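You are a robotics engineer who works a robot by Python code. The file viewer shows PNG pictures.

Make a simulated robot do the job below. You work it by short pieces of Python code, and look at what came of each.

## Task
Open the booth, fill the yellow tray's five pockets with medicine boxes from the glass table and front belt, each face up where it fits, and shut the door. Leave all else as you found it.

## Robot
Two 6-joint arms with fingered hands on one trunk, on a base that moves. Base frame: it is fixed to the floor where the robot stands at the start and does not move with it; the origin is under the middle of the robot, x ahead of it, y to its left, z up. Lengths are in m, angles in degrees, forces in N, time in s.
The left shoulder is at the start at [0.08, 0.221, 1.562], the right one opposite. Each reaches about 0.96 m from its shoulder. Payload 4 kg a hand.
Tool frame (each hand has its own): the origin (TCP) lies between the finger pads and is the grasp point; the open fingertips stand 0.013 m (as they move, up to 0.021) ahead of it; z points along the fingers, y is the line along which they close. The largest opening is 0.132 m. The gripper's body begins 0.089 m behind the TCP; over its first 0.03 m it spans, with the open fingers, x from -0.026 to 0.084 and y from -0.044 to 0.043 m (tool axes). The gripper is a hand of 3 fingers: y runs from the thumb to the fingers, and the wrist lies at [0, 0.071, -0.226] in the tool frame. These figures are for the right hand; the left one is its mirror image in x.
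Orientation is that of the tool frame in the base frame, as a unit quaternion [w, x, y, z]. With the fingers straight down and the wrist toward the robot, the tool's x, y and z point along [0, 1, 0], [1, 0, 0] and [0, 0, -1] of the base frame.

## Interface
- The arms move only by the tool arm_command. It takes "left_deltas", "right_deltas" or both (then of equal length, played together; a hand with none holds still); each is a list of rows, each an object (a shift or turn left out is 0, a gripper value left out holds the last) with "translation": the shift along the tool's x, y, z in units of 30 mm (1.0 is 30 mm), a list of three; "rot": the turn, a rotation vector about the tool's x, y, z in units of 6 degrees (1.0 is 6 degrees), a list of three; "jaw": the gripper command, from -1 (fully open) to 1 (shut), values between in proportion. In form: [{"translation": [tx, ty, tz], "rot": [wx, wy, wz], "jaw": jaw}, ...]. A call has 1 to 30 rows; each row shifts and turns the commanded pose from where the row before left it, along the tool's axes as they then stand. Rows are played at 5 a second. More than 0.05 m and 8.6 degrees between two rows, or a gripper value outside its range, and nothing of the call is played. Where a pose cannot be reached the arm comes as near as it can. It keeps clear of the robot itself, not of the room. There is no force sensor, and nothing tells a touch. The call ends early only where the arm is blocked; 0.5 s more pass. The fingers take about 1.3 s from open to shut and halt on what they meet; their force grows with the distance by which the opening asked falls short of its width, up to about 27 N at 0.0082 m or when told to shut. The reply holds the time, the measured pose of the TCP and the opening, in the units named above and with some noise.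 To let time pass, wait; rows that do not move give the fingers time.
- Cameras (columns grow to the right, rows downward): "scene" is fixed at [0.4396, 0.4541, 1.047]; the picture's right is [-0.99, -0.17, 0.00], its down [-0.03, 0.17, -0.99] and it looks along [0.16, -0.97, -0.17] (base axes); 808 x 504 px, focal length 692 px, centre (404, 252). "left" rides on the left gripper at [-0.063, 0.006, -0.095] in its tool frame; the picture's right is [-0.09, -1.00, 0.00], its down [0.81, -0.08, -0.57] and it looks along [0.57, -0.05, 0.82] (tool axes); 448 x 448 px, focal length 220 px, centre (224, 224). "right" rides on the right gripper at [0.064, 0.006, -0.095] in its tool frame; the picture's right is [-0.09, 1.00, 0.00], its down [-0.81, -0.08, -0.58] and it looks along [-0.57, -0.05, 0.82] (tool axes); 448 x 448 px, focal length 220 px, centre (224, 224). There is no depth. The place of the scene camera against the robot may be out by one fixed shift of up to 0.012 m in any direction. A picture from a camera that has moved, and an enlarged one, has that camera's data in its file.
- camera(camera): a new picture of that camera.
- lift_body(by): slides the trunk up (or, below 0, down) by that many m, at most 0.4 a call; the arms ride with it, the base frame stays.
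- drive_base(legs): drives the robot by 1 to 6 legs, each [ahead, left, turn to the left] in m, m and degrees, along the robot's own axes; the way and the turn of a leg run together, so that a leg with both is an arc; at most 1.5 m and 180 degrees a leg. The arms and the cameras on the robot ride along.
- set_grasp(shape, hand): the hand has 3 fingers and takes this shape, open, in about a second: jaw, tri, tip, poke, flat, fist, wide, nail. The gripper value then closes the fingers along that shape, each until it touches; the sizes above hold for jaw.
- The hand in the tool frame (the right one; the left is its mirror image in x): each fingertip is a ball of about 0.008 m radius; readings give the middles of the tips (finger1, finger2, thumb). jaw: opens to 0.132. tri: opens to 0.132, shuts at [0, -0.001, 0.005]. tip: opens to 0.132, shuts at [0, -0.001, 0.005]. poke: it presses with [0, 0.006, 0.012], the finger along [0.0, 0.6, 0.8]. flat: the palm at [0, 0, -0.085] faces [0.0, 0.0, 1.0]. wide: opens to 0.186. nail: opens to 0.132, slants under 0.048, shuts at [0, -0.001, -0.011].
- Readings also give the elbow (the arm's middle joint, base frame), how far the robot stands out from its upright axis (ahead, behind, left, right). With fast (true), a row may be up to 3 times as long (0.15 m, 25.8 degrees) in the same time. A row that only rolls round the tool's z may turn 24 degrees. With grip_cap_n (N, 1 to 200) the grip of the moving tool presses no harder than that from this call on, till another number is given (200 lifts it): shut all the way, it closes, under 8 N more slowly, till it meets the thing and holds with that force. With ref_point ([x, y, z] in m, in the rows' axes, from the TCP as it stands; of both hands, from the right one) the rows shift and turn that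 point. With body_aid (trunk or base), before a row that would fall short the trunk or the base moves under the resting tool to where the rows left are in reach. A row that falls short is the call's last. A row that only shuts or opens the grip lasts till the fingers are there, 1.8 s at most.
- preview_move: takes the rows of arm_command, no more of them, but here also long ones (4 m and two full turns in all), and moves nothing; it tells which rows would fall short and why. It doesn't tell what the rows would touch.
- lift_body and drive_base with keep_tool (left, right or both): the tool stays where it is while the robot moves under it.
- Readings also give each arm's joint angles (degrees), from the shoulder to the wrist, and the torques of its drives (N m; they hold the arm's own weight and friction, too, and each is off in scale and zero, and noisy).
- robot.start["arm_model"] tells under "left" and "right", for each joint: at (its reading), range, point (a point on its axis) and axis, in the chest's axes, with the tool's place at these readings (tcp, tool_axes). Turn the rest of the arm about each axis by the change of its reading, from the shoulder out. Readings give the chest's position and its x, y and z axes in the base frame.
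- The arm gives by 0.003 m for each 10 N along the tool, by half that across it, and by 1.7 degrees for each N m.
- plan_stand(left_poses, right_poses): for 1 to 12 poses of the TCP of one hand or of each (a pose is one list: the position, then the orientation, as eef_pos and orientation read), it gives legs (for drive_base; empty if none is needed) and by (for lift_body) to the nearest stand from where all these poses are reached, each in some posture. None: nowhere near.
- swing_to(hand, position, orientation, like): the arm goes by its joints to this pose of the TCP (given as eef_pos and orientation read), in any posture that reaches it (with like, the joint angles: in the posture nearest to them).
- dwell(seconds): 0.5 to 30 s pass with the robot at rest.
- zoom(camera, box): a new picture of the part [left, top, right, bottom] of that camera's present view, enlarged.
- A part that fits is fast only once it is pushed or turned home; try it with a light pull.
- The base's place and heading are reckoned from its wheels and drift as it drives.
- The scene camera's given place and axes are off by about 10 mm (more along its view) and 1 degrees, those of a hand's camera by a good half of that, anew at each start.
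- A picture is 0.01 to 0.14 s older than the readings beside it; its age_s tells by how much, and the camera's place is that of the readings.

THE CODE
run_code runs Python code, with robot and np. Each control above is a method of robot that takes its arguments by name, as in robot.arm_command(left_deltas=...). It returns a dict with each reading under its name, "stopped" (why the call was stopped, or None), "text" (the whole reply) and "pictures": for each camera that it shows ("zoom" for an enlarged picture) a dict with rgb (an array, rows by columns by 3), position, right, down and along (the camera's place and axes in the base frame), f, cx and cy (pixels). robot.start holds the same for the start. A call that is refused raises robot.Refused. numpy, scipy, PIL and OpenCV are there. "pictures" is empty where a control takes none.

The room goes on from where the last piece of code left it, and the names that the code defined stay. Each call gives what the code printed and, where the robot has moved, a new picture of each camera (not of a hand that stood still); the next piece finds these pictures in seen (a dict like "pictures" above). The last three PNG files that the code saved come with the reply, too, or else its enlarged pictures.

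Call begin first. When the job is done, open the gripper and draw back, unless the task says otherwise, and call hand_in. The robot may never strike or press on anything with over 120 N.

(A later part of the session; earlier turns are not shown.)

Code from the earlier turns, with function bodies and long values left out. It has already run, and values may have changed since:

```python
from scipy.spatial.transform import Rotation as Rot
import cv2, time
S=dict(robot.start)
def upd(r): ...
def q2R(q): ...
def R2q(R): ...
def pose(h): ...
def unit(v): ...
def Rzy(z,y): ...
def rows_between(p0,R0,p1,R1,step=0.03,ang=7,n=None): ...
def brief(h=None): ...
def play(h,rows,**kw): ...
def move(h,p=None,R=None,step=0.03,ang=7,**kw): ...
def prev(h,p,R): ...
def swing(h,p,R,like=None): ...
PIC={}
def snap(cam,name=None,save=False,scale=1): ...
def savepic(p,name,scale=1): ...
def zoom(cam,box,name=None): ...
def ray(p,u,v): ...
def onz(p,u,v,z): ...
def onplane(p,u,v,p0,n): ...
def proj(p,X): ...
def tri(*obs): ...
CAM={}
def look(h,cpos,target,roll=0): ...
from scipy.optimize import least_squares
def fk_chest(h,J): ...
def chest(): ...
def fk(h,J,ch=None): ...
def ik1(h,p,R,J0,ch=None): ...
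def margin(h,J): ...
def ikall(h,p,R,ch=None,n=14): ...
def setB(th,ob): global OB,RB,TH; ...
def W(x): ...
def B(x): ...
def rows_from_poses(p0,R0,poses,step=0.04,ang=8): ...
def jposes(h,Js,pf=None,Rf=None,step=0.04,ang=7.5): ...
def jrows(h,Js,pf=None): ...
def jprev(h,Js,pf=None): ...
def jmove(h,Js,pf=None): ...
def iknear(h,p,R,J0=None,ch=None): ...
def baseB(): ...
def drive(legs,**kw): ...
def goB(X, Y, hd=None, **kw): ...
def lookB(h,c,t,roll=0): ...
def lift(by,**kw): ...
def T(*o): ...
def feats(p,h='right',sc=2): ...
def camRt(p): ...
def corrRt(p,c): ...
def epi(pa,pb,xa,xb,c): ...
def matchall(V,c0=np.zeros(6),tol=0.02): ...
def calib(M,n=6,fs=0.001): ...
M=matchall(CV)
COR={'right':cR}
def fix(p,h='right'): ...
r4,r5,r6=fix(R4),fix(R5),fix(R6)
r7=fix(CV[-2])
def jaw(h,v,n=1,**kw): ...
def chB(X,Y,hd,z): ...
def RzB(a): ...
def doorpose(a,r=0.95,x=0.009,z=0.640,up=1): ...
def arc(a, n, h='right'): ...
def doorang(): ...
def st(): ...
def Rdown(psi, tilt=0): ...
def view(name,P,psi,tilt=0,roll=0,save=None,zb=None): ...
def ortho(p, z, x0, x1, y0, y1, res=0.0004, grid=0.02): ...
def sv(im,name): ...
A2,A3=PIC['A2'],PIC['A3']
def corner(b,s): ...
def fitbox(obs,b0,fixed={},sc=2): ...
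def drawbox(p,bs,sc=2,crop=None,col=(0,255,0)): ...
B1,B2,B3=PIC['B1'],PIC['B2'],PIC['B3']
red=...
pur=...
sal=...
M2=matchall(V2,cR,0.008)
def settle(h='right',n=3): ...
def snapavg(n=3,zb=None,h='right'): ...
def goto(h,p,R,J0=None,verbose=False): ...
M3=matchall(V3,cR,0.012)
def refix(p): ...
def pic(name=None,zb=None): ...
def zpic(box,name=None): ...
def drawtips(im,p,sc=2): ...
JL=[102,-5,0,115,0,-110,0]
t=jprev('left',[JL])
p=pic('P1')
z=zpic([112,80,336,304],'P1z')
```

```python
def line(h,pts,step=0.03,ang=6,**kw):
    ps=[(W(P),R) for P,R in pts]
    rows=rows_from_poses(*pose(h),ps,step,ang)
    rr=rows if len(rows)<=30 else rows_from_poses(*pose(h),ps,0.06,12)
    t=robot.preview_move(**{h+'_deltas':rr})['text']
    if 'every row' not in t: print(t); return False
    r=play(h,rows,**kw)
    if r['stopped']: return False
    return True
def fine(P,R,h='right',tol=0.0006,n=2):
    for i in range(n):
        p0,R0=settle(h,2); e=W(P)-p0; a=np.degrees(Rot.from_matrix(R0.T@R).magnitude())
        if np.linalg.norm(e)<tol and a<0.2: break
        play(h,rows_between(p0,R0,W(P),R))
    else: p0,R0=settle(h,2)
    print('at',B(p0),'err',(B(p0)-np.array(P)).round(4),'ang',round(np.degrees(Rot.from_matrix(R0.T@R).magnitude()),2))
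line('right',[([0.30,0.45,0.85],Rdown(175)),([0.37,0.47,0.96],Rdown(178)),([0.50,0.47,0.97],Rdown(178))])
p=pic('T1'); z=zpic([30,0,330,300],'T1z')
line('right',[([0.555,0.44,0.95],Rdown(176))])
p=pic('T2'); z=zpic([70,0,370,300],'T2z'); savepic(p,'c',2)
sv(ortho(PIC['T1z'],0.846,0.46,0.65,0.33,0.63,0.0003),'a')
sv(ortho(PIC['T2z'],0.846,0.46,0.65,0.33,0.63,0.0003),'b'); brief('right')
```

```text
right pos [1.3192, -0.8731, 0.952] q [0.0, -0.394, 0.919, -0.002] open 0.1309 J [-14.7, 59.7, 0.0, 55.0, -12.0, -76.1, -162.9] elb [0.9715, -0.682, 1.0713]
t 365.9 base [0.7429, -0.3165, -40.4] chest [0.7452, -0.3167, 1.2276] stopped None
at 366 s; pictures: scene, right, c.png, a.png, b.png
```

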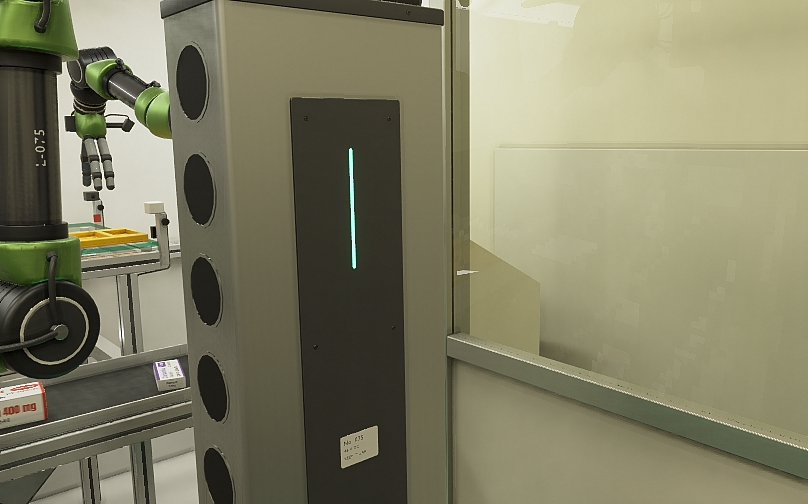

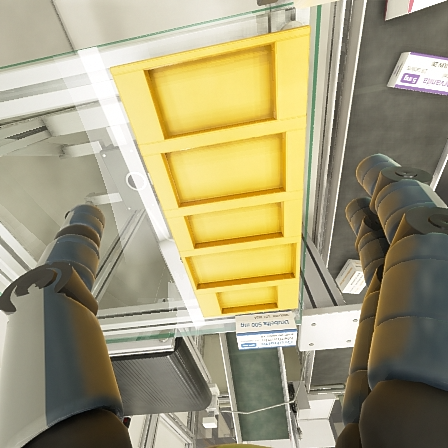

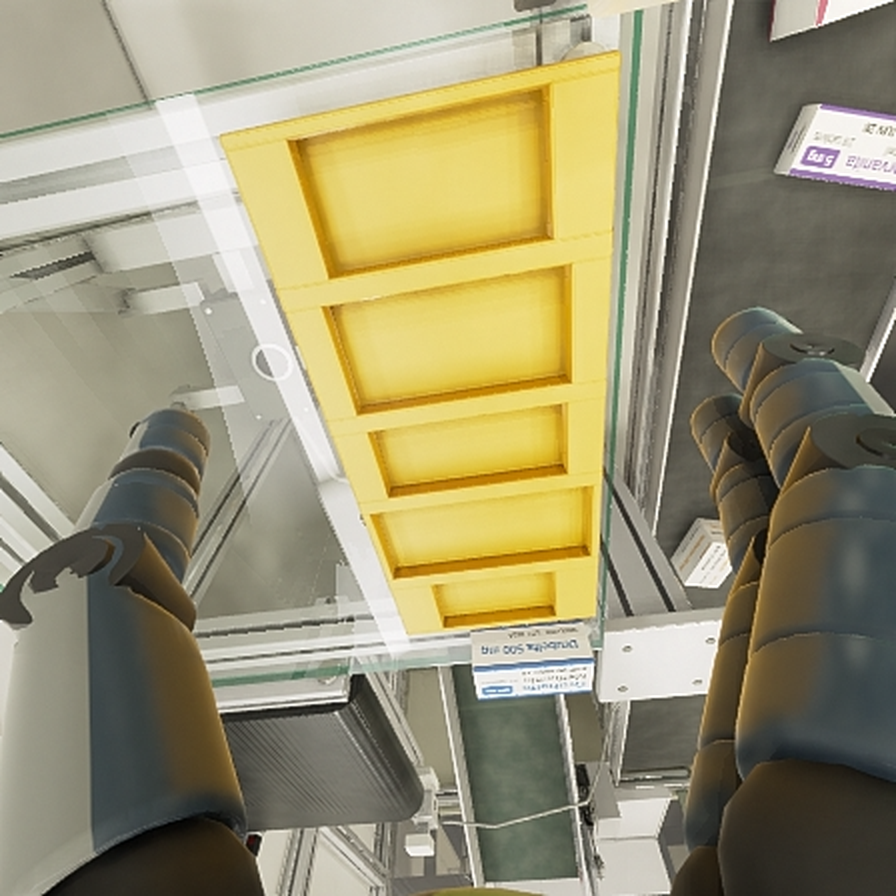

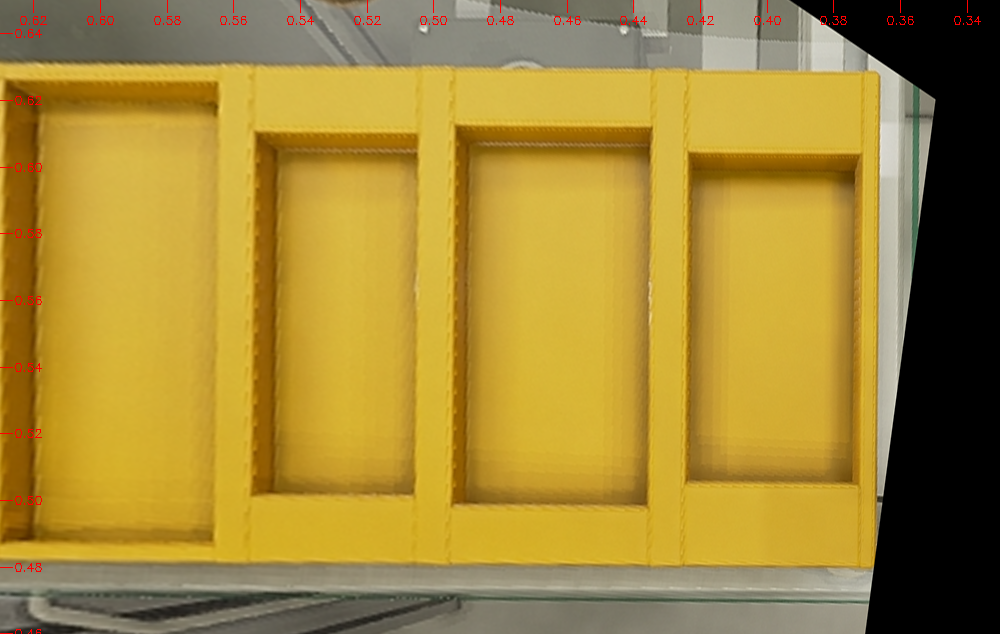

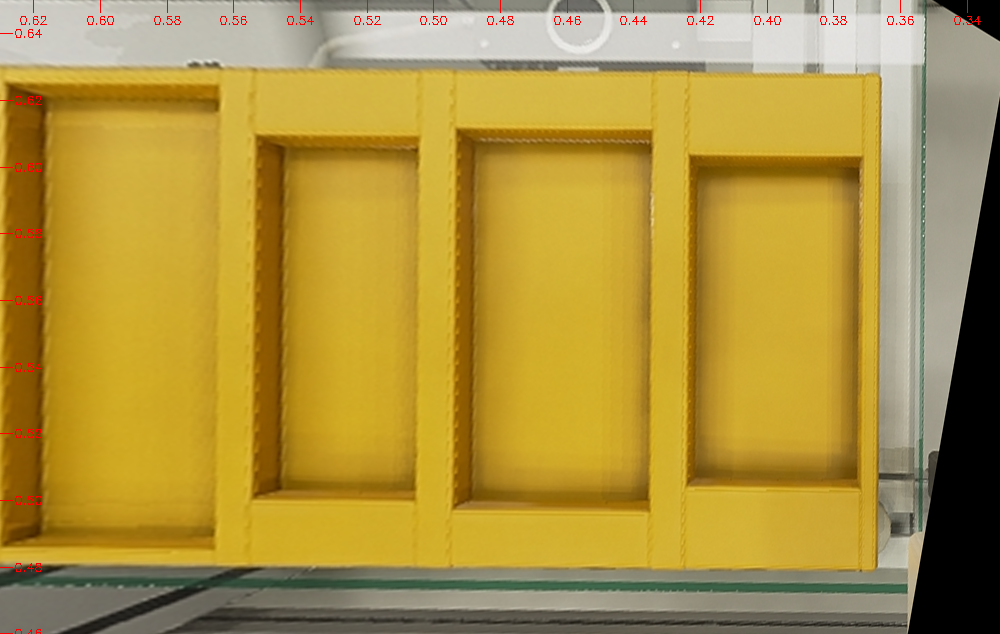

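```python
from scipy.ndimage import map_coordinates, gaussian_filter
PW=np.array([.0516,.058,.0484,.064,.0536]); PL=np.array([.0988,.113,.1088,.138,.089])
def pock_y(PW): 
    e=np.cumsum(PW+0.012)-0.012; c=e-PW/2; return c-e[-1]/2
def trayP(t,x,y,z=0): 
    v=RzB(t[2])@np.array([x,y,0]); return np.array([t[0]+v[0],t[1]+v[1],t[3]+z])
def edge_obs(p,t,pockets,rng=0.003,PW_=None,PL_=None,sides=(0,1,2,3),thr=6):
    PW_=PW if PW_ is None else PW_; PL_=PL if PL_ is None else PL_
    rgb=np.asarray(p['rgb']).astype(float); g=gaussian_filter(rgb[...,0]*0.5+rgb[...,1]*0.5,0.6); ys=pock_y(PW_); out=[]
    yel=(rgb[...,0]-rgb[...,2]>45)&(rgb[...,0]>90)
    ss=np.arange(-rng,rng+1e-9,0.0001)
    for i in pockets:
        for sd in sides:
            nrm=[(1,0),(-1,0),(0,1),(0,-1)][sd]
            for a in np.linspace(-0.8,0.8,7 if sd<2 else 13):
                x,y=(nrm[0]*PL_[i]/2,ys[i]+a*PW_[i]/2) if sd<2 else (a*PL_[i]/2,ys[i]+nrm[1]*PW_[i]/2)
                P=np.array([trayP(t,x+nrm[0]*s,y+nrm[1]*s) for s in ss]); uv=proj(p,W(P))
                if uv.min()<3 or uv.max()>g.shape[0]-3: continue
                if not yel[uv[:,1].astype(int),uv[:,0].astype(int)].all(): continue
                v=map_coordinates(g,[uv[:,1]-0.5,uv[:,0]-0.5],order=1); d=v[10:]-v[:-10]; k=np.argmax(d)
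                if d[k]<thr or k==0 or k==len(d)-1: continue
                m=d>0.8*d[k]; idx=np.where(m&(np.abs(np.arange(len(d))-k)<8))[0]; kk=idx.mean()+5
                u=np.array([np.interp(kk,np.arange(len(ss)),uv[:,j]) for j in(0,1)])
                out.append((p,i,sd,u))
    return out
def tray_res(obs,t,PW_,PL_):
    ys=pock_y(PW_); r=[]
    for p,i,sd,u in obs:
        X=B(onz(p,u[0],u[1],t[3])); q=RzB(-t[2])@(X-np.array([t[0],t[1],t[3]]))
        r.append([q[0]-PL_[i]/2,-q[0]-PL_[i]/2,q[1]-ys[i]-PW_[i]/2,ys[i]-q[1]-PW_[i]/2][sd])
    return np.array(r)
def fittray(pics,t0,pockets=range(5),freez=False,rng=0.003,**kw):
    t=np.array(t0,float)
    for it,rg in enumerate((rng,0.002)):
        obs=sum([edge_obs(p,t,pockets,rg,**kw) for p in pics],[]); n=4 if freez else 3
        f=lambda x: tray_res(obs,np.r_[x,t[n:]],PW,PL)
        s=least_squares(f,t[:n],loss='soft_l1',f_scale=0.0003,x_scale=[.001,.001,.3,.001][:n]); t=np.r_[s.x,t[n:]]
    r=f(s.x); sd=np.array([o[2] for o in obs])
    print('tray',t,'n',len(r),'med',np.median(np.abs(r)).round(5),'by side',[(int((sd==k).sum()),round(float(np.median(r[sd==k]))*1000,1) if (sd==k).any() else None) for k in range(4)])
    return t,obs
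def drawtray(im,p,t,sc=2,col=(255,0,255)):
    ys=pock_y(PW)
    for i in range(5):
        c=[trayP(t,a*PL[i]/2,ys[i]+b*PW[i]/2) for a,b in((1,1),(1,-1),(-1,-1),(-1,1))]
        uv=np.round((proj(p,W(np.array(c)))*sc-0.5)*16).astype(np.int32); cv2.polylines(im,[uv],True,col,1,cv2.LINE_AA,4)
    return im
t0=[0.5555,0.5325,-0.4,0.846]
for k in('T1z','T2z'): fittray([PIC[k]],t0)
TR,obs=fittray([PIC['T1z'],PIC['T2z']],t0,freez=True)
fittray([refix(A2),refix(A3),refix(PIC['A6'])],t0,freez=True)
TR,obs=fittray([PIC['T1z'],PIC['T2z'],refix(A2),refix(A3)],t0,freez=True)
r=tray_res(obs,TR,PW,PL)
for i in range(5): print(i,[round(float(np.median([x for x,o in zip(r,obs) if o[1]==i and o[2]==k] or [np.nan]))*1000,1) for k in range(4)])
```

```text
tray [ 0.5558  0.5335 -0.5038  0.846 ] n 187 med 0.00025 by side [(35, 0.0), (35, 0.1), (62, 0.3), (55, 0.3)]
tray [ 0.5547  0.5333 -0.4814  0.846 ] n 166 med 0.00048 by side [(29, 0.3), (32, 0.3), (52, 0.5), (53, 0.4)]
tray [ 0.5556  0.5336 -0.5389  0.8456] n 347 med 0.00045 by side [(64, 0.2), (56, 0.1), (114, 0.4), (113, 0.4)]
tray [ 0.555   0.533  -0.5704  0.8447] n 449 med 0.00035 by side [(77, 0.2), (77, 0.2), (175, 0.2), (120, 0.2)]
tray [ 0.5549  0.5332 -0.5359  0.8454] n 687 med 0.00052 by side [(117, 0.1), (133, 0.2), (234, 0.5), (203, 0.2)]
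0 [0.2, 0.3, 0.6, -0.2]
1 [0.1, 0.2, 0.8, 0.1]
2 [0.1, -0.3, 0.5, 0.2]
3 [0.3, 0.5, -0.1, 0.4]
4 [-0.1, 0.3, -1.0, 0.8]
at 366 s; pictures: none, as the robot has not moved
```

```python
TR=np.array([0.5553,0.5334,-0.52,0.8455])
Pz=PIC['P1z'];b1=refix(B1)
o=[(Pz,(-1,-1,1),717,322),(Pz,(1,-1,1),252,368),(Pz,(1,1,1),289,533),(Pz,(-1,1,1),704,494),(Pz,(-1,-1,0),701,295),(Pz,(1,-1,0),266,340)]
o2=[(b1,(1,-1,1),415,463),(b1,(-1,-1,1),547,373),(b1,(-1,1,1),580,421),(b1,(1,1,1),454,501),(b1,(1,-1,0),415,448),(b1,(-1,-1,0),538,362)]
fitbox(o+o2,pur); pur=fitbox(o,pur,{3:0.1048})
def wjaw(w): return 1-2*w/0.132
line('right',[([0.38,0.47,0.96],Rdown(178)),([0.30,0.45,0.85],Rdown(172)),([pur[0],pur[1],0.70],Rdown(180+pur[2]))])
fine([pur[0],pur[1],0.665],Rdown(180+pur[2]))
p=pic('P2'); sv(drawtips(drawbox(p,[pur]),p),'a')
```

```text
c 0.2194 0.4464 yaw -16.7 L 0.1071 W 0.0450 zt 0.6333 zb 0.6149 H 0.0184 rms px 1.25
c 0.2189 0.4443 yaw -16.7 L 0.1048 W 0.0441 zt 0.6376 zb 0.6197 H 0.0179 rms px 1.19
at [0.2199 0.4436 0.6646] err [ 0.0011 -0.0007 -0.0004] ang 0.2
at 375 s; pictures: scene, right, a.png
```

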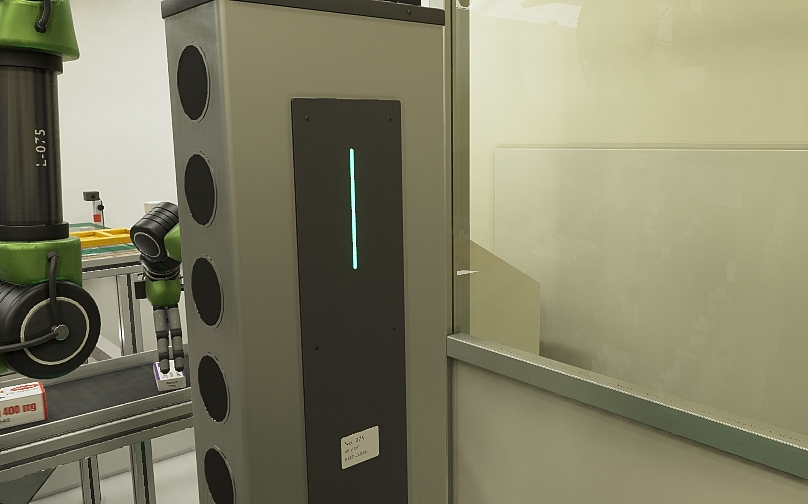

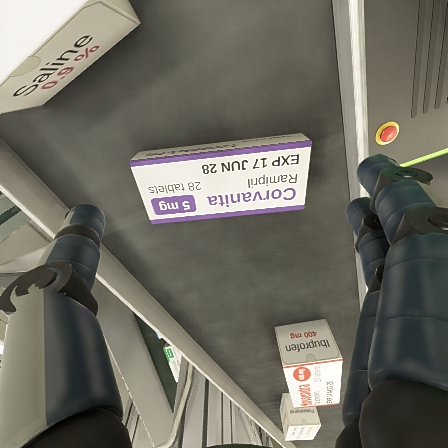

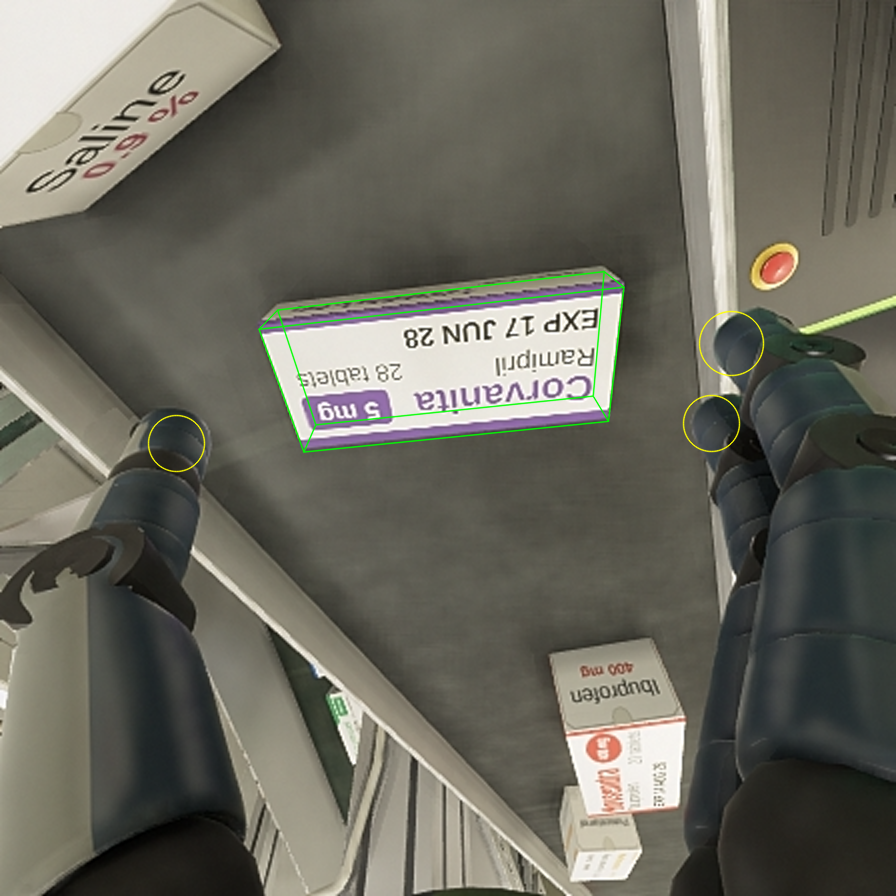

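```python
jaw('right',wjaw(0.121),2)
Rg=Rdown(180+pur[2])
move('right',W([pur[0],pur[1],0.637]),Rg,step=0.01); fine([pur[0],pur[1],0.637],Rg,n=1)
p=pic('P3'); sv(drawtips(drawbox(p,[pur]),p),'a')
jaw('right',1,3,grip_cap_n=10); print(S['right_opening'],S['right_fingertips'])
settle(); move('right',pose('right')[0]+[0,0,0.04],None,step=0.01); print(S['right_opening'],S['right_fingertips'])
p=pic('P4'); sv(drawtips(drawbox(p,[]),p),'b')
```

```text
at [0.218  0.4472 0.6372] err [-0.0009  0.0029  0.0002] ang 0.41
0.1006 [[0.0115, 0.0584, 0.0052], [-0.0118, 0.0581, 0.0069], [0.0003, -0.0585, 0.0029]]
0.1005 [[0.0115, 0.0584, 0.0052], [-0.0118, 0.0581, 0.0069], [0.0003, -0.0585, 0.0029]]
at 385 s; pictures: scene, right, a.png, b.png
```

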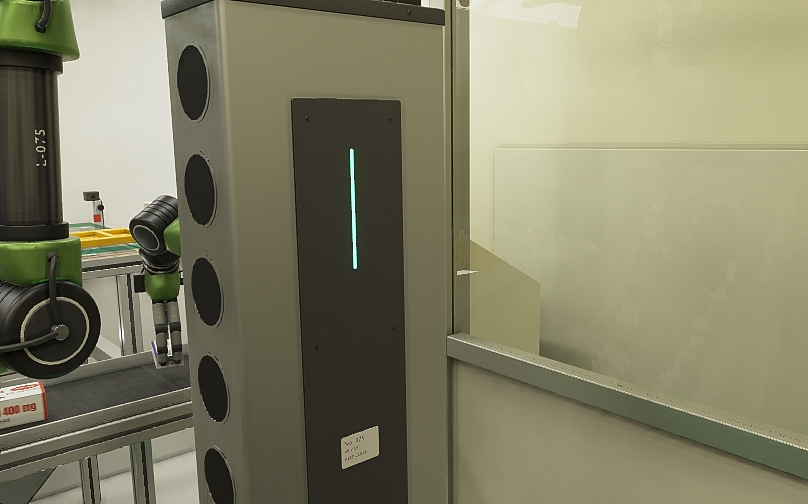

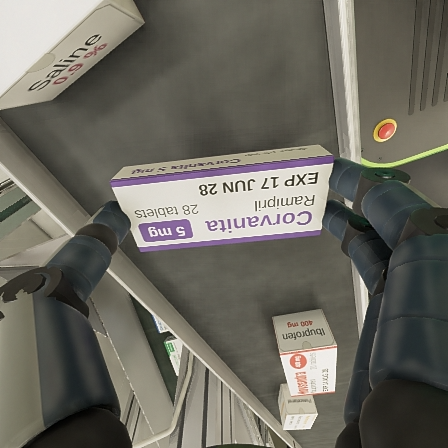

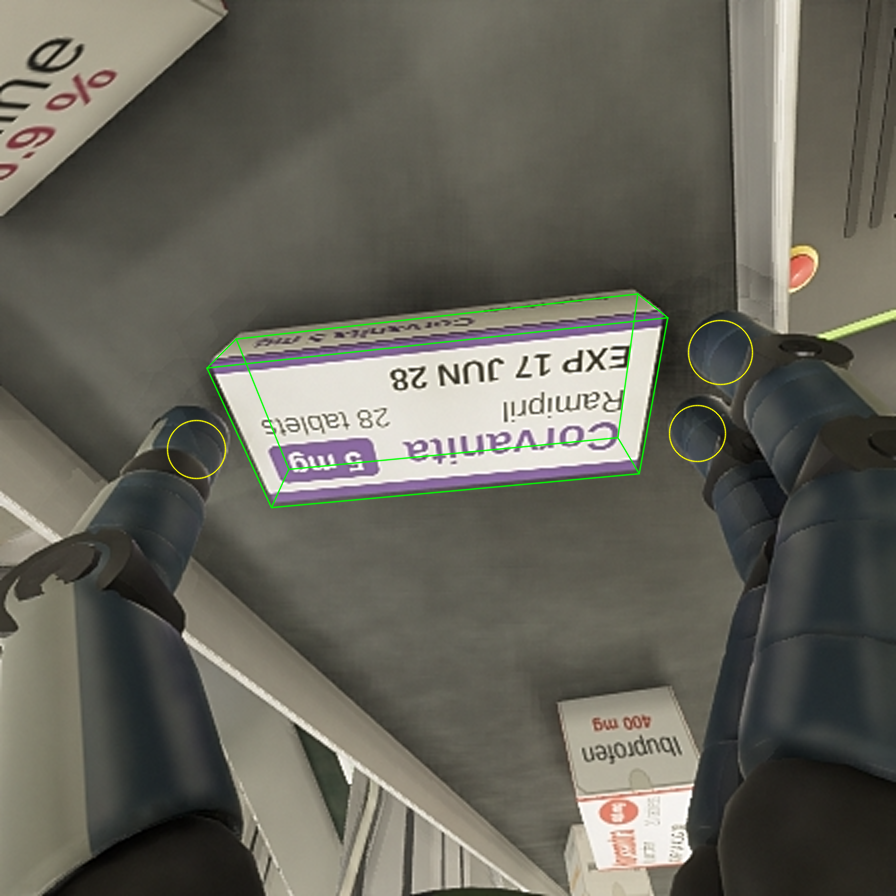

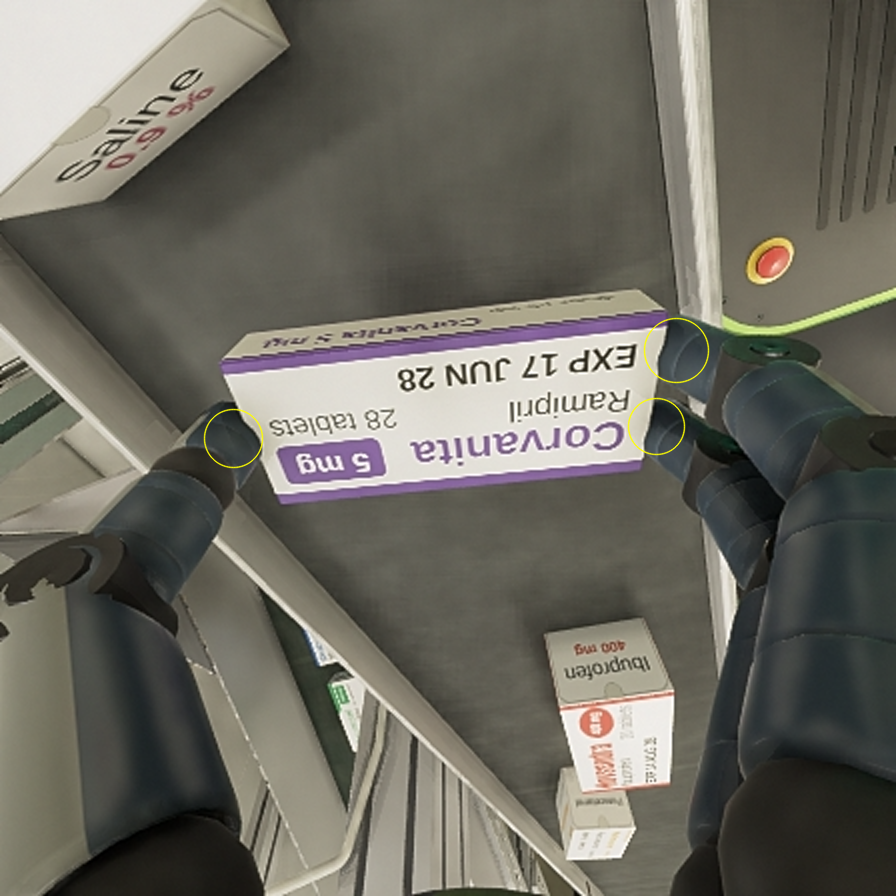

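```python
def bc(d,s): return np.array([s[0]*d[0]/2,s[1]*d[1]/2,d[2]*s[2]])
def fit6(p,obs,d,sc=2,flip=1,freeH=False,prior=0.3):
    t,R=p['tool']; Rn=R@np.array([[0,-flip,0],[-flip,0,0],[0,0,-1]],float)
    def dims(x): return np.array([d[0],d[1],d[2]+(x[6] if freeH else 0)])
    def f(x):
        Rb=Rn@Rot.from_rotvec(x[3:6]).as_matrix(); o=t+Rn@(x[:3]+[0,0,-d[2]])
        return np.concatenate([proj(p,o+Rb@bc(dims(x),s))*sc-np.array([u,v]) for s,u,v in obs]+[np.degrees(x[3:5])*prior])
    s=least_squares(f,np.zeros(7 if freeH else 6),x_scale=0.01); x=s.x
    Rb=Rn@Rot.from_rotvec(x[3:6]).as_matrix(); o=t+Rn@(x[:3]+[0,0,-d[2]])
    print('bottom centre from TCP (L,W,up) mm',((x[:3]+[0,0,-d[2]])*1000).round(1),'rot deg',np.degrees(x[3:6]).round(2),'dims',dims(x),'rms',np.sqrt(np.mean(s.fun**2)).round(2))
    return dict(o=R.T@(o-t),R=R.T@Rb,d=dims(x))
def drawheld(im,p,hb,sc=2,col=(0,255,0)):
    t,R=p['tool']; c=[(1,1),(1,-1),(-1,-1),(-1,1)]
    for i in range(4):
        for e in(((*c[i],1),(*c[(i+1)%4],1)),((*c[i],0),(*c[(i+1)%4],0)),((*c[i],1),(*c[i],0))):
            a,d=[tuple(np.round((proj(p,t+R@(hb['o']+hb['R']@bc(hb['d'],s)))*sc-0.5)*16).astype(int).tolist()) for s in e]
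            cv2.line(im,a,d,col,1,cv2.LINE_AA,4)
    return im
def placepose(hb,i,h,t=None,dx=0,dy=0,dyaw=0):
    t=TR if t is None else t
    o=W(trayP(t,dx,pock_y(PW)[i]+dy,h)); Rb=RB@RzB(t[2]+dyaw); R=Rb@hb['R'].T
    return B(o-R@hb['o']),R
def boxerr(hb,i,t=None):
    t=TR if t is None else t
    p,R=pose('right'); o=B(p+R@hb['o']); Rb=RzB(-t[2])@RB.T@R@hb['R']
    e=RzB(-t[2])@(o-trayP(t,0,pock_y(PW)[i])); print('box vs pocket mm',(e*1000).round(1),'deg',np.degrees(Rot.from_matrix(Rb).as_rotvec()).round(2)); return e
ob=[((1,-1,1),220,362),((-1,-1,1),666,310),((-1,1,1),640,470),((1,1,1),282,503),((1,-1,0),248,332),((-1,-1,0),640,290)]
fit6(PIC['P4'],ob,[.1048,.0444,.018],freeH=True)
HB=fit6(PIC['P4'],ob,[.104,.044,.018],freeH=True)
P,R=placepose(HB,2,0.03); print(P)
P2,_=placepose(HB,2,0.075)
ok=line('right',[([0.24,0.45,0.78],Rdown(168)),([0.30,0.46,0.86],Rdown(175)),([0.37,0.48,0.945],Rdown(178)),(P2,R),(P,R)])
fine(P,R); brief('right'); boxerr(HB,2)
p=pic('P5'); z=zpic([90,90,360,360],'P5z'); t,_=fittray([z],TR); sv(drawtray(drawheld(drawbox(z,[]),z,HB),z,TR),'a')
```

```text
bottom centre from TCP (L,W,up) mm [ -0.1  -0.7 -19.2] rot deg [0.75 0.8  0.55] dims [0.1048 0.0444 0.0184] rms 1.38
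bottom centre from TCP (L,W,up) mm [ -0.2  -1.1 -18.3] rot deg [0.78 0.81 0.56] dims [0.104  0.044  0.0183] rms 1.42
[0.5552 0.5308 0.8938]
at [0.5554 0.5314 0.8939] err [0.0002 0.0006 0.0001] ang 0.21
right pos [1.3778, -0.8048, 0.8939] q [-0.001999726056294146, -0.41694288273732955, 0.9088754925856894, -0.009998630281470734] open 0.1002 J [-21.8, 62.8, 0.0, 38.4, -16.8, -63.5, -155.3] elb [0.9913, -0.6492, 1.0884]
t 394.4 base [0.7429, -0.3165, -40.4] chest [0.7454, -0.316, 1.2264] stopped None
box vs pocket mm [ 0.2  0.7 30.1] deg [ 0.09 -0.13  0.14]
tray [ 0.5544  0.5315 -0.5323  0.8455] n 87 med 0.00031 by side [(15, 0.2), (14, 0.3), (39, -0.0), (19, -0.3)]
at 395 s; pictures: scene, right, a.png
```

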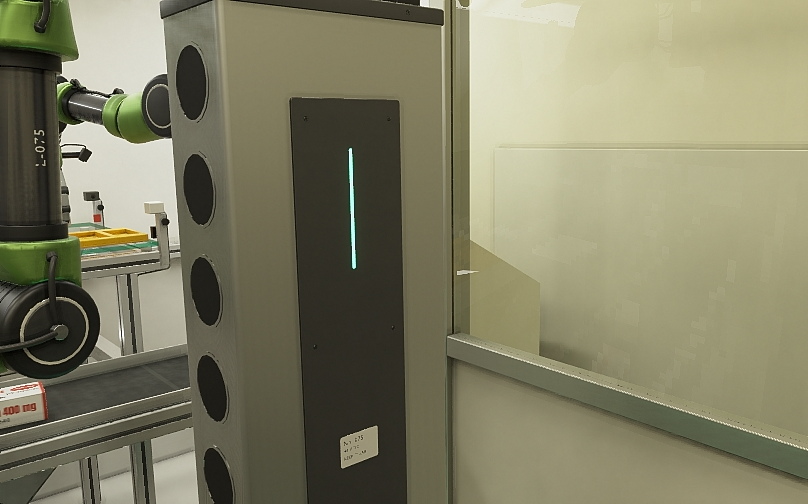

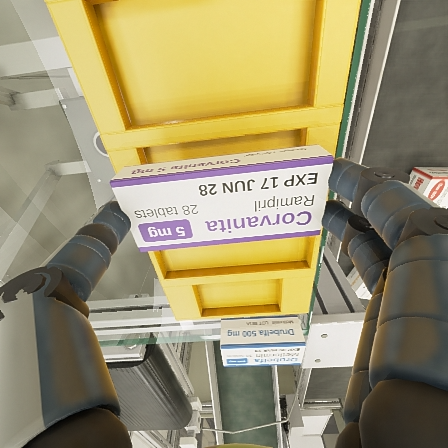

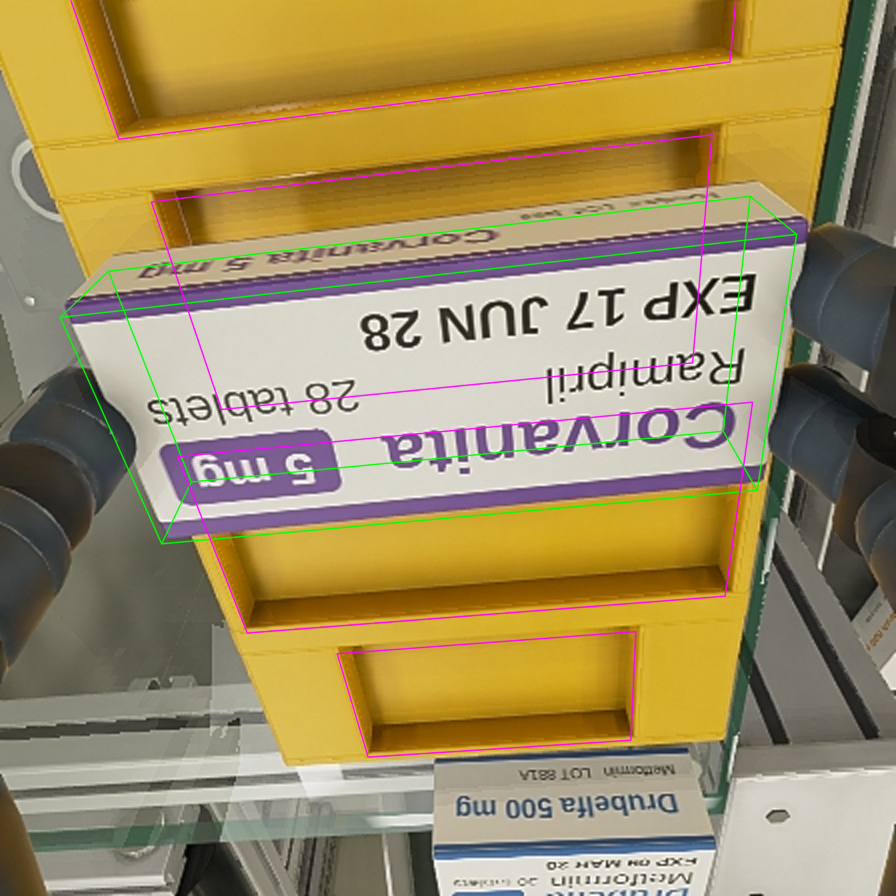

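```python
def mount(p):
    t,R=p['tool']; C,c=camRt(p['raw']); return R.T@(c-t), Rot.from_matrix(CAM['right'][1].T@R.T@C).as_rotvec(degrees=True)
for k in('P1','T1','T2','P2','P3','P4','P5'): print(k,*mount(PIC[k]))
for i in range(8):
    p=pic(); print(S['t'],S['right_eef_pos'],p['raw']['position'],*mount(p))
```

```text
P1 [ 0.0635  0.0065 -0.0962] [ 0.0727 -0.2381  0.0861]
T1 [ 0.0629  0.0058 -0.0972] [ 0.2094 -0.1404 -0.0113]
T2 [ 0.063   0.005  -0.0965] [ 0.1181 -0.061   0.1036]
P2 [ 0.0633  0.0068 -0.097 ] [ 0.2717 -0.14    0.1129]
P3 [ 0.0646  0.0051 -0.0937] [ 0.1667 -0.1345 -0.0254]
P4 [ 0.0631  0.0056 -0.0957] [ 0.1362 -0.1955 -0.005 ]
P5 [ 0.0652  0.0072 -0.0952] [ 0.1367 -0.2874  0.1206]
395.4 [1.3778, -0.8048, 0.8939] [ 1.3294 -0.8476  0.9897] [ 0.0652  0.0072 -0.0952] [ 0.139  -0.2874  0.1206]
396.0 [1.3778, -0.8048, 0.8939] [ 1.3294 -0.8476  0.9897] [ 0.0652  0.0072 -0.0952] [ 0.139  -0.2874  0.1206]
396.5 [1.3778, -0.8048, 0.8939] [ 1.3294 -0.8476  0.9897] [ 0.0652  0.0072 -0.0952] [ 0.139  -0.2874  0.1206]
397.0 [1.3778, -0.8048, 0.8939] [ 1.3294 -0.8476  0.9897] [ 0.0652  0.0072 -0.0952] [ 0.1367 -0.2874  0.1206]
397.5 [1.3778, -0.8048, 0.8939] [ 1.3294 -0.8476  0.9897] [ 0.0652  0.0072 -0.0952] [ 0.1407 -0.2894  0.1206]
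398.0 [1.3778, -0.8048, 0.8939] [ 1.3294 -0.8476  0.9897] [ 0.0652  0.0072 -0.0952] [ 0.139  -0.2874  0.1206]
398.5 [1.3778, -0.8048, 0.8939] [ 1.3294 -0.8476  0.9897] [ 0.0652  0.0072 -0.0952] [ 0.1383 -0.2894  0.1206]
399.0 [1.3778, -0.8048, 0.8939] [ 1.3294 -0.8476  0.9897] [ 0.0652  0.0072 -0.0952] [ 0.1407 -0.2894  0.1206]
at 399 s; pictures: scene
```

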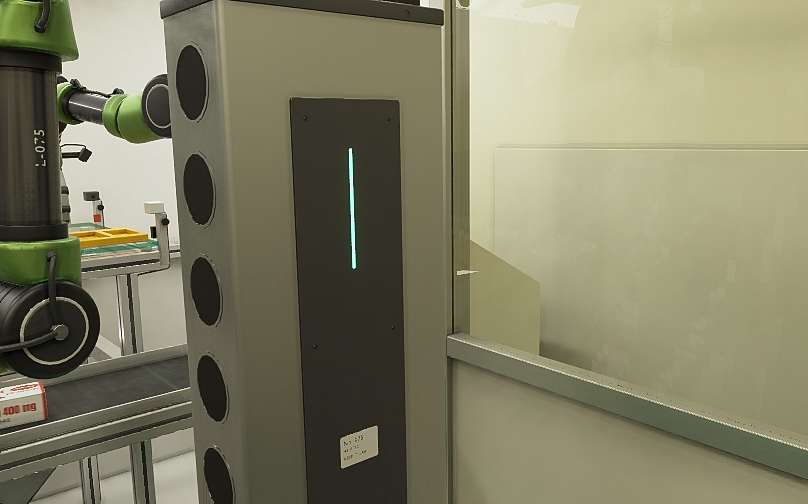

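```python
MT=np.array([0.0638,0.0061,-0.0956]); MR=CAM['right'][1]@Rot.from_rotvec([0.16,-0.17,0.05],degrees=True).as_matrix()
def toolfrom(p):
    C,c=camRt(p['raw']); R=Rot.from_matrix(C@MR.T).as_matrix(); return c-R@MT,R
def pic(name=None):
    upd(robot.dwell(seconds=0.5)); p=fix(snap('right')); p['tool']=toolfrom(p); p['tips']=np.array(S['right_fingertips'])
    if name: PIC[name]=p
    return p
def zpic(box,name=None):
    p=fix(zoom('right',box)); p['tool']=toolfrom(p); p['tips']=np.array(S['right_fingertips'])
    if name: PIC[name]=p
    return p
def boxerr(p,hb,i,t):
    q,R=p['tool']; o=B(q+R@hb['o']); Rb=RzB(-t[2])@RB.T@R@hb['R']
    e=RzB(-t[2])@(o-trayP(t,0,pock_y(PW)[i])); print('box vs pocket mm',(e*1000).round(1),'deg',np.degrees(Rot.from_matrix(Rb).as_rotvec()).round(2)); return e
def relmove(p,P,R,step=0.01,**kw):
    q,R0=p['tool']; return play('right',rows_between(q,R0,W(P),R,step,4),**kw)
z=PIC['P5z']; z['tool']=toolfrom(z)
ob=[((1,-1,1),67,301),((-1,-1,1),808,217),((-1,1,1),765,483),((1,1,1),166,538),((1,-1,0),112,257),((-1,-1,0),762,181)]
HB=fit6(z,ob,[.1048,.0444,.018],freeH=True)
t,_=fittray([z],TR,freez=True); boxerr(z,HB,2,t)
relmove(z,*placepose(HB,2,0.006,t))
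p=pic(); z=zpic([60,0,400,340],'P6z'); t,_=fittray([z],t,freez=True); boxerr(z,HB,2,t); sv(drawtray(drawheld(drawbox(z,[]),z,HB),z,t),'a')
```

```text
bottom centre from TCP (L,W,up) mm [ -0.7  -1.2 -18.8] rot deg [1.5  0.69 0.53] dims [0.1048 0.0444 0.0183] rms 1.61
tray [ 0.5546  0.5319 -0.4919  0.8451] n 88 med 0.00023 by side [(14, 0.2), (14, 0.5), (39, 0.1), (21, 0.0)]
box vs pocket mm [-0.5  0.8 29.6] deg [ 0.82 -0.32 -0.04]
tray [ 0.5552  0.5332 -0.3451  0.8457] n 92 med 0.00036 by side [(20, 0.4), (18, 1.0), (31, 0.1), (23, -0.1)]
box vs pocket mm [-1.1 -0.3  5.6] deg [ 0.43  0.07 -0.04]
at 401 s; pictures: scene, right, a.png
```

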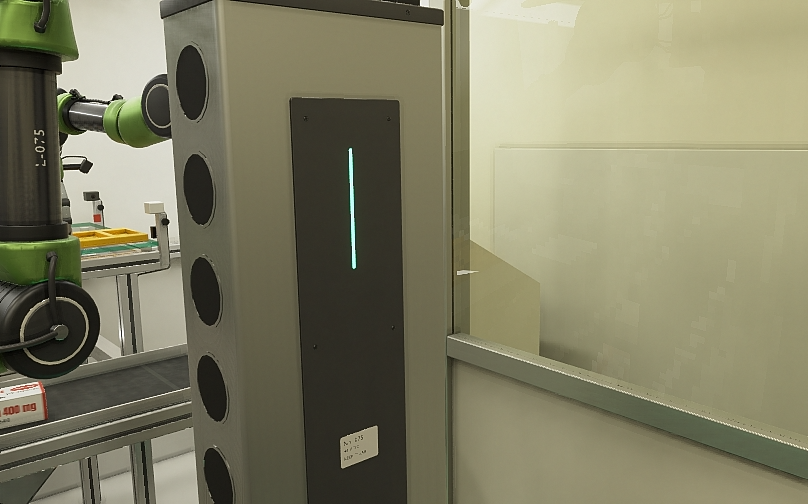

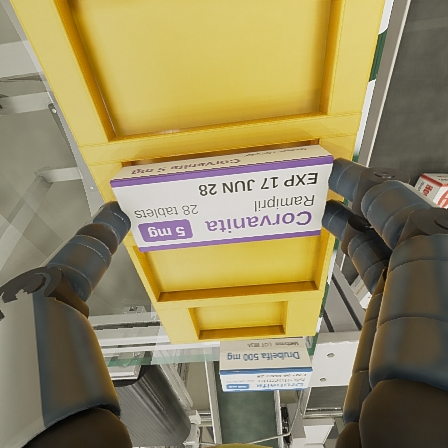

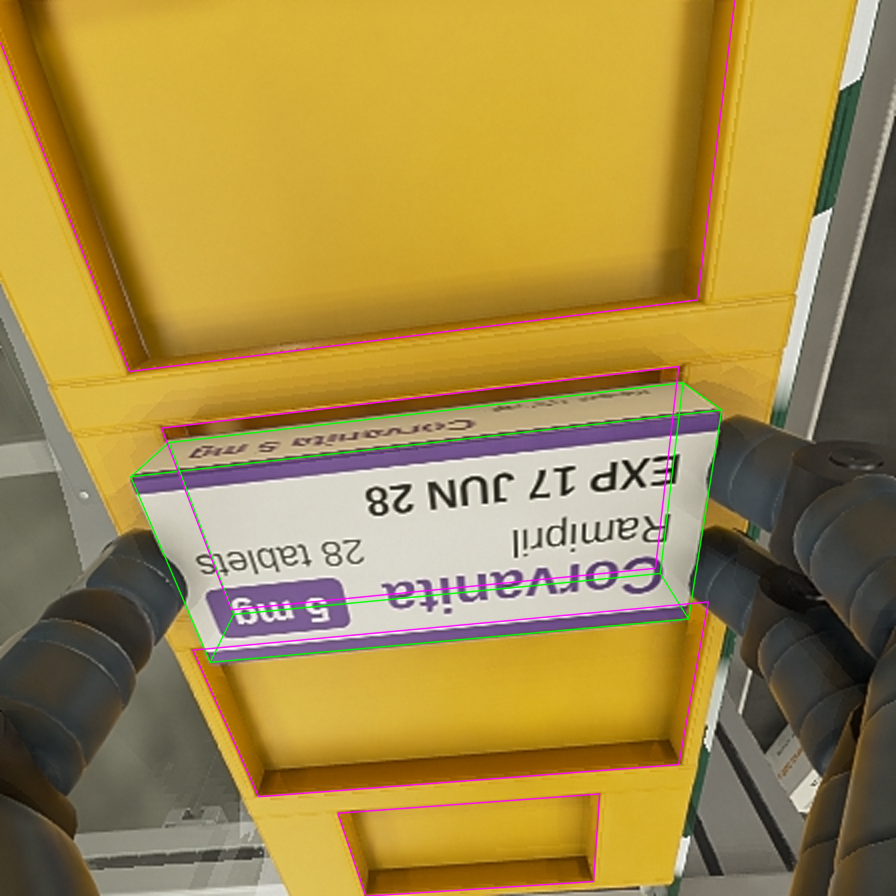

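```python
def check(i,t,zb=[60,0,400,340],save='a',**kw):
    p=pic(); z=zpic(zb); t,_=fittray([z],t,freez=True,**kw); e=boxerr(z,HB,i,t); sv(drawtray(drawheld(drawbox(z,[]),z,HB),z,t),save); return z,t,e
relmove(z,*placepose(HB,2,0.002,t)); z,t,e=check(2,t)
if max(abs(e[0]),abs(e[1]))<0.0012:
    relmove(z,*placepose(HB,2,-0.004,t),step=0.003); z,t,e=check(2,t,save='b'); print(S['right_joint torques'],S['right_opening'])
```

```text
tray [ 0.5548  0.5323 -0.6934  0.8456] n 75 med 0.00049 by side [(17, 0.6), (19, 0.4), (26, -0.1), (13, -0.3)]
box vs pocket mm [1.1 0.6 1. ] deg [-0.29  0.    0.13]
tray [ 0.5544  0.533  -0.4698  0.8458] n 70 med 0.00038 by side [(15, 0.3), (17, 0.4), (26, 0.2), (12, 1.0)]
box vs pocket mm [ 0.6 -0.2 -4.8] deg [-0.2   0.09  0.2 ]
[0.49, 18.05, 0.03, 5.87, -0.56, 0.22, -0.15] 0.0991
at 403 s; pictures: scene, right, a.png, b.png
```

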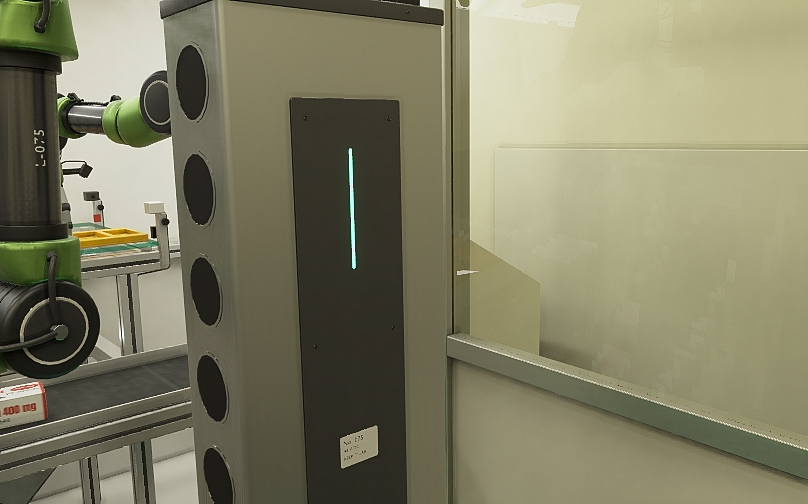

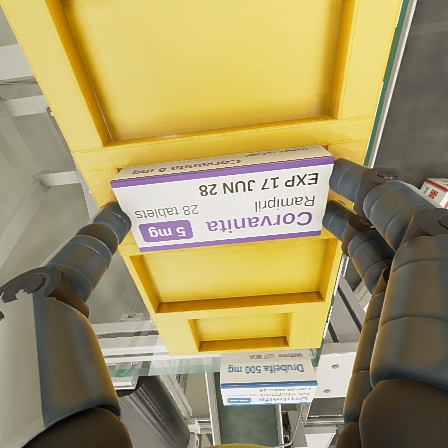

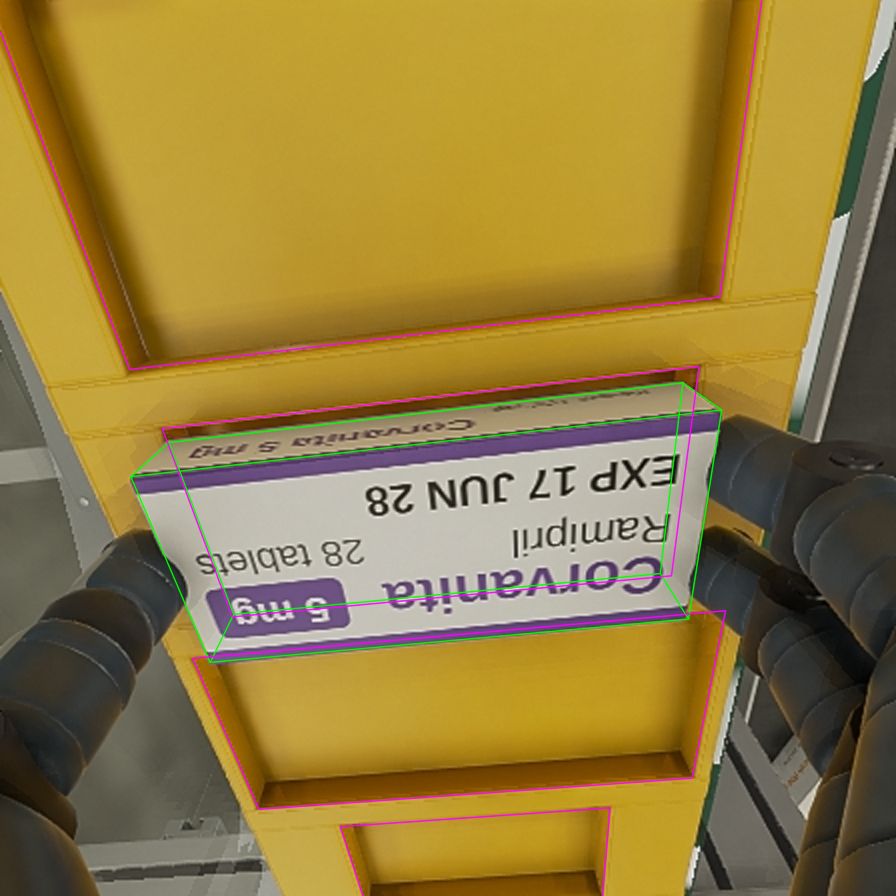

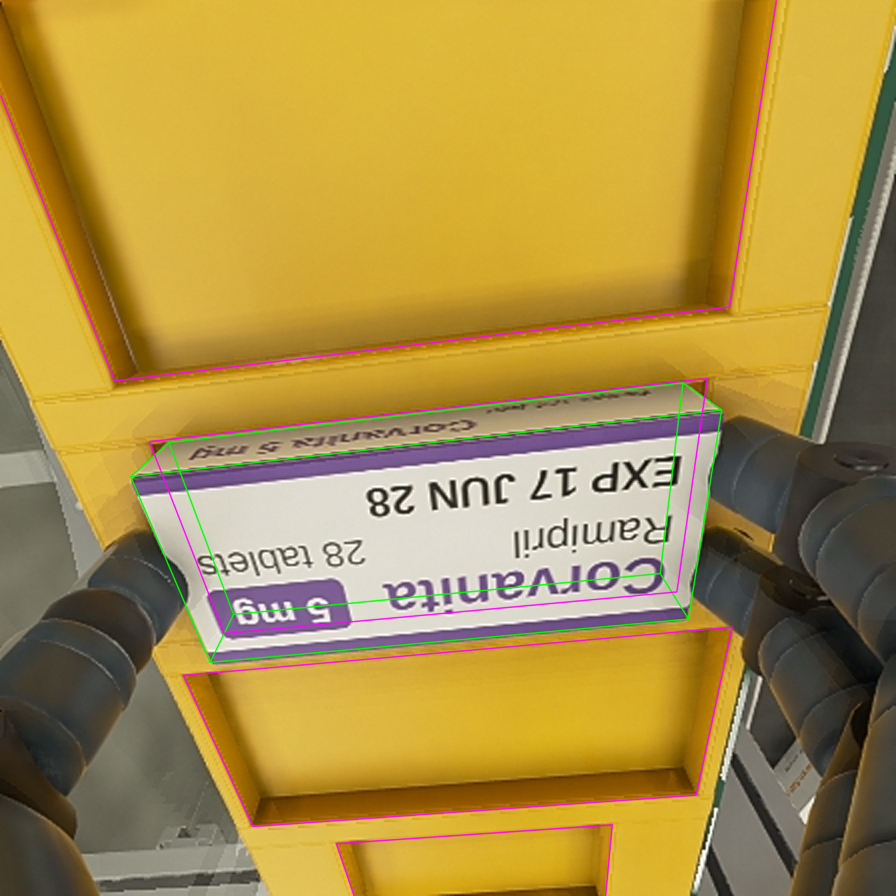

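```python
def up(d,step=0.01):
    p,R=pose('right'); return play('right',rows_between(p,R,p+[0,0,d],R,step))
up(0.0008)
jaw('right',wjaw(0.118),3); print(S['right_opening']); up(0.06)
p=pic(); z=zpic([60,0,400,340]); t,_=fittray([z],t,freez=True,pockets=(0,1,3,4))
def seated(i,d,t): 
    c=trayP(t,0,pock_y(PW)[i]); return [c[0],c[1],t[2],d[0],d[1],t[3]-0.01+d[2],t[3]-0.01]
DPUR=HB['d']
sv(drawtray(drawbox(z,[seated(2,DPUR,t)]),z,t),'a')
```

```text
0.1171
tray [ 0.5553  0.5319 -0.5633  0.8461] n 107 med 0.00053 by side [(21, 0.5), (19, 0.8), (39, 0.3), (28, 0.3)]
at 407 s; pictures: scene, right, a.png
```

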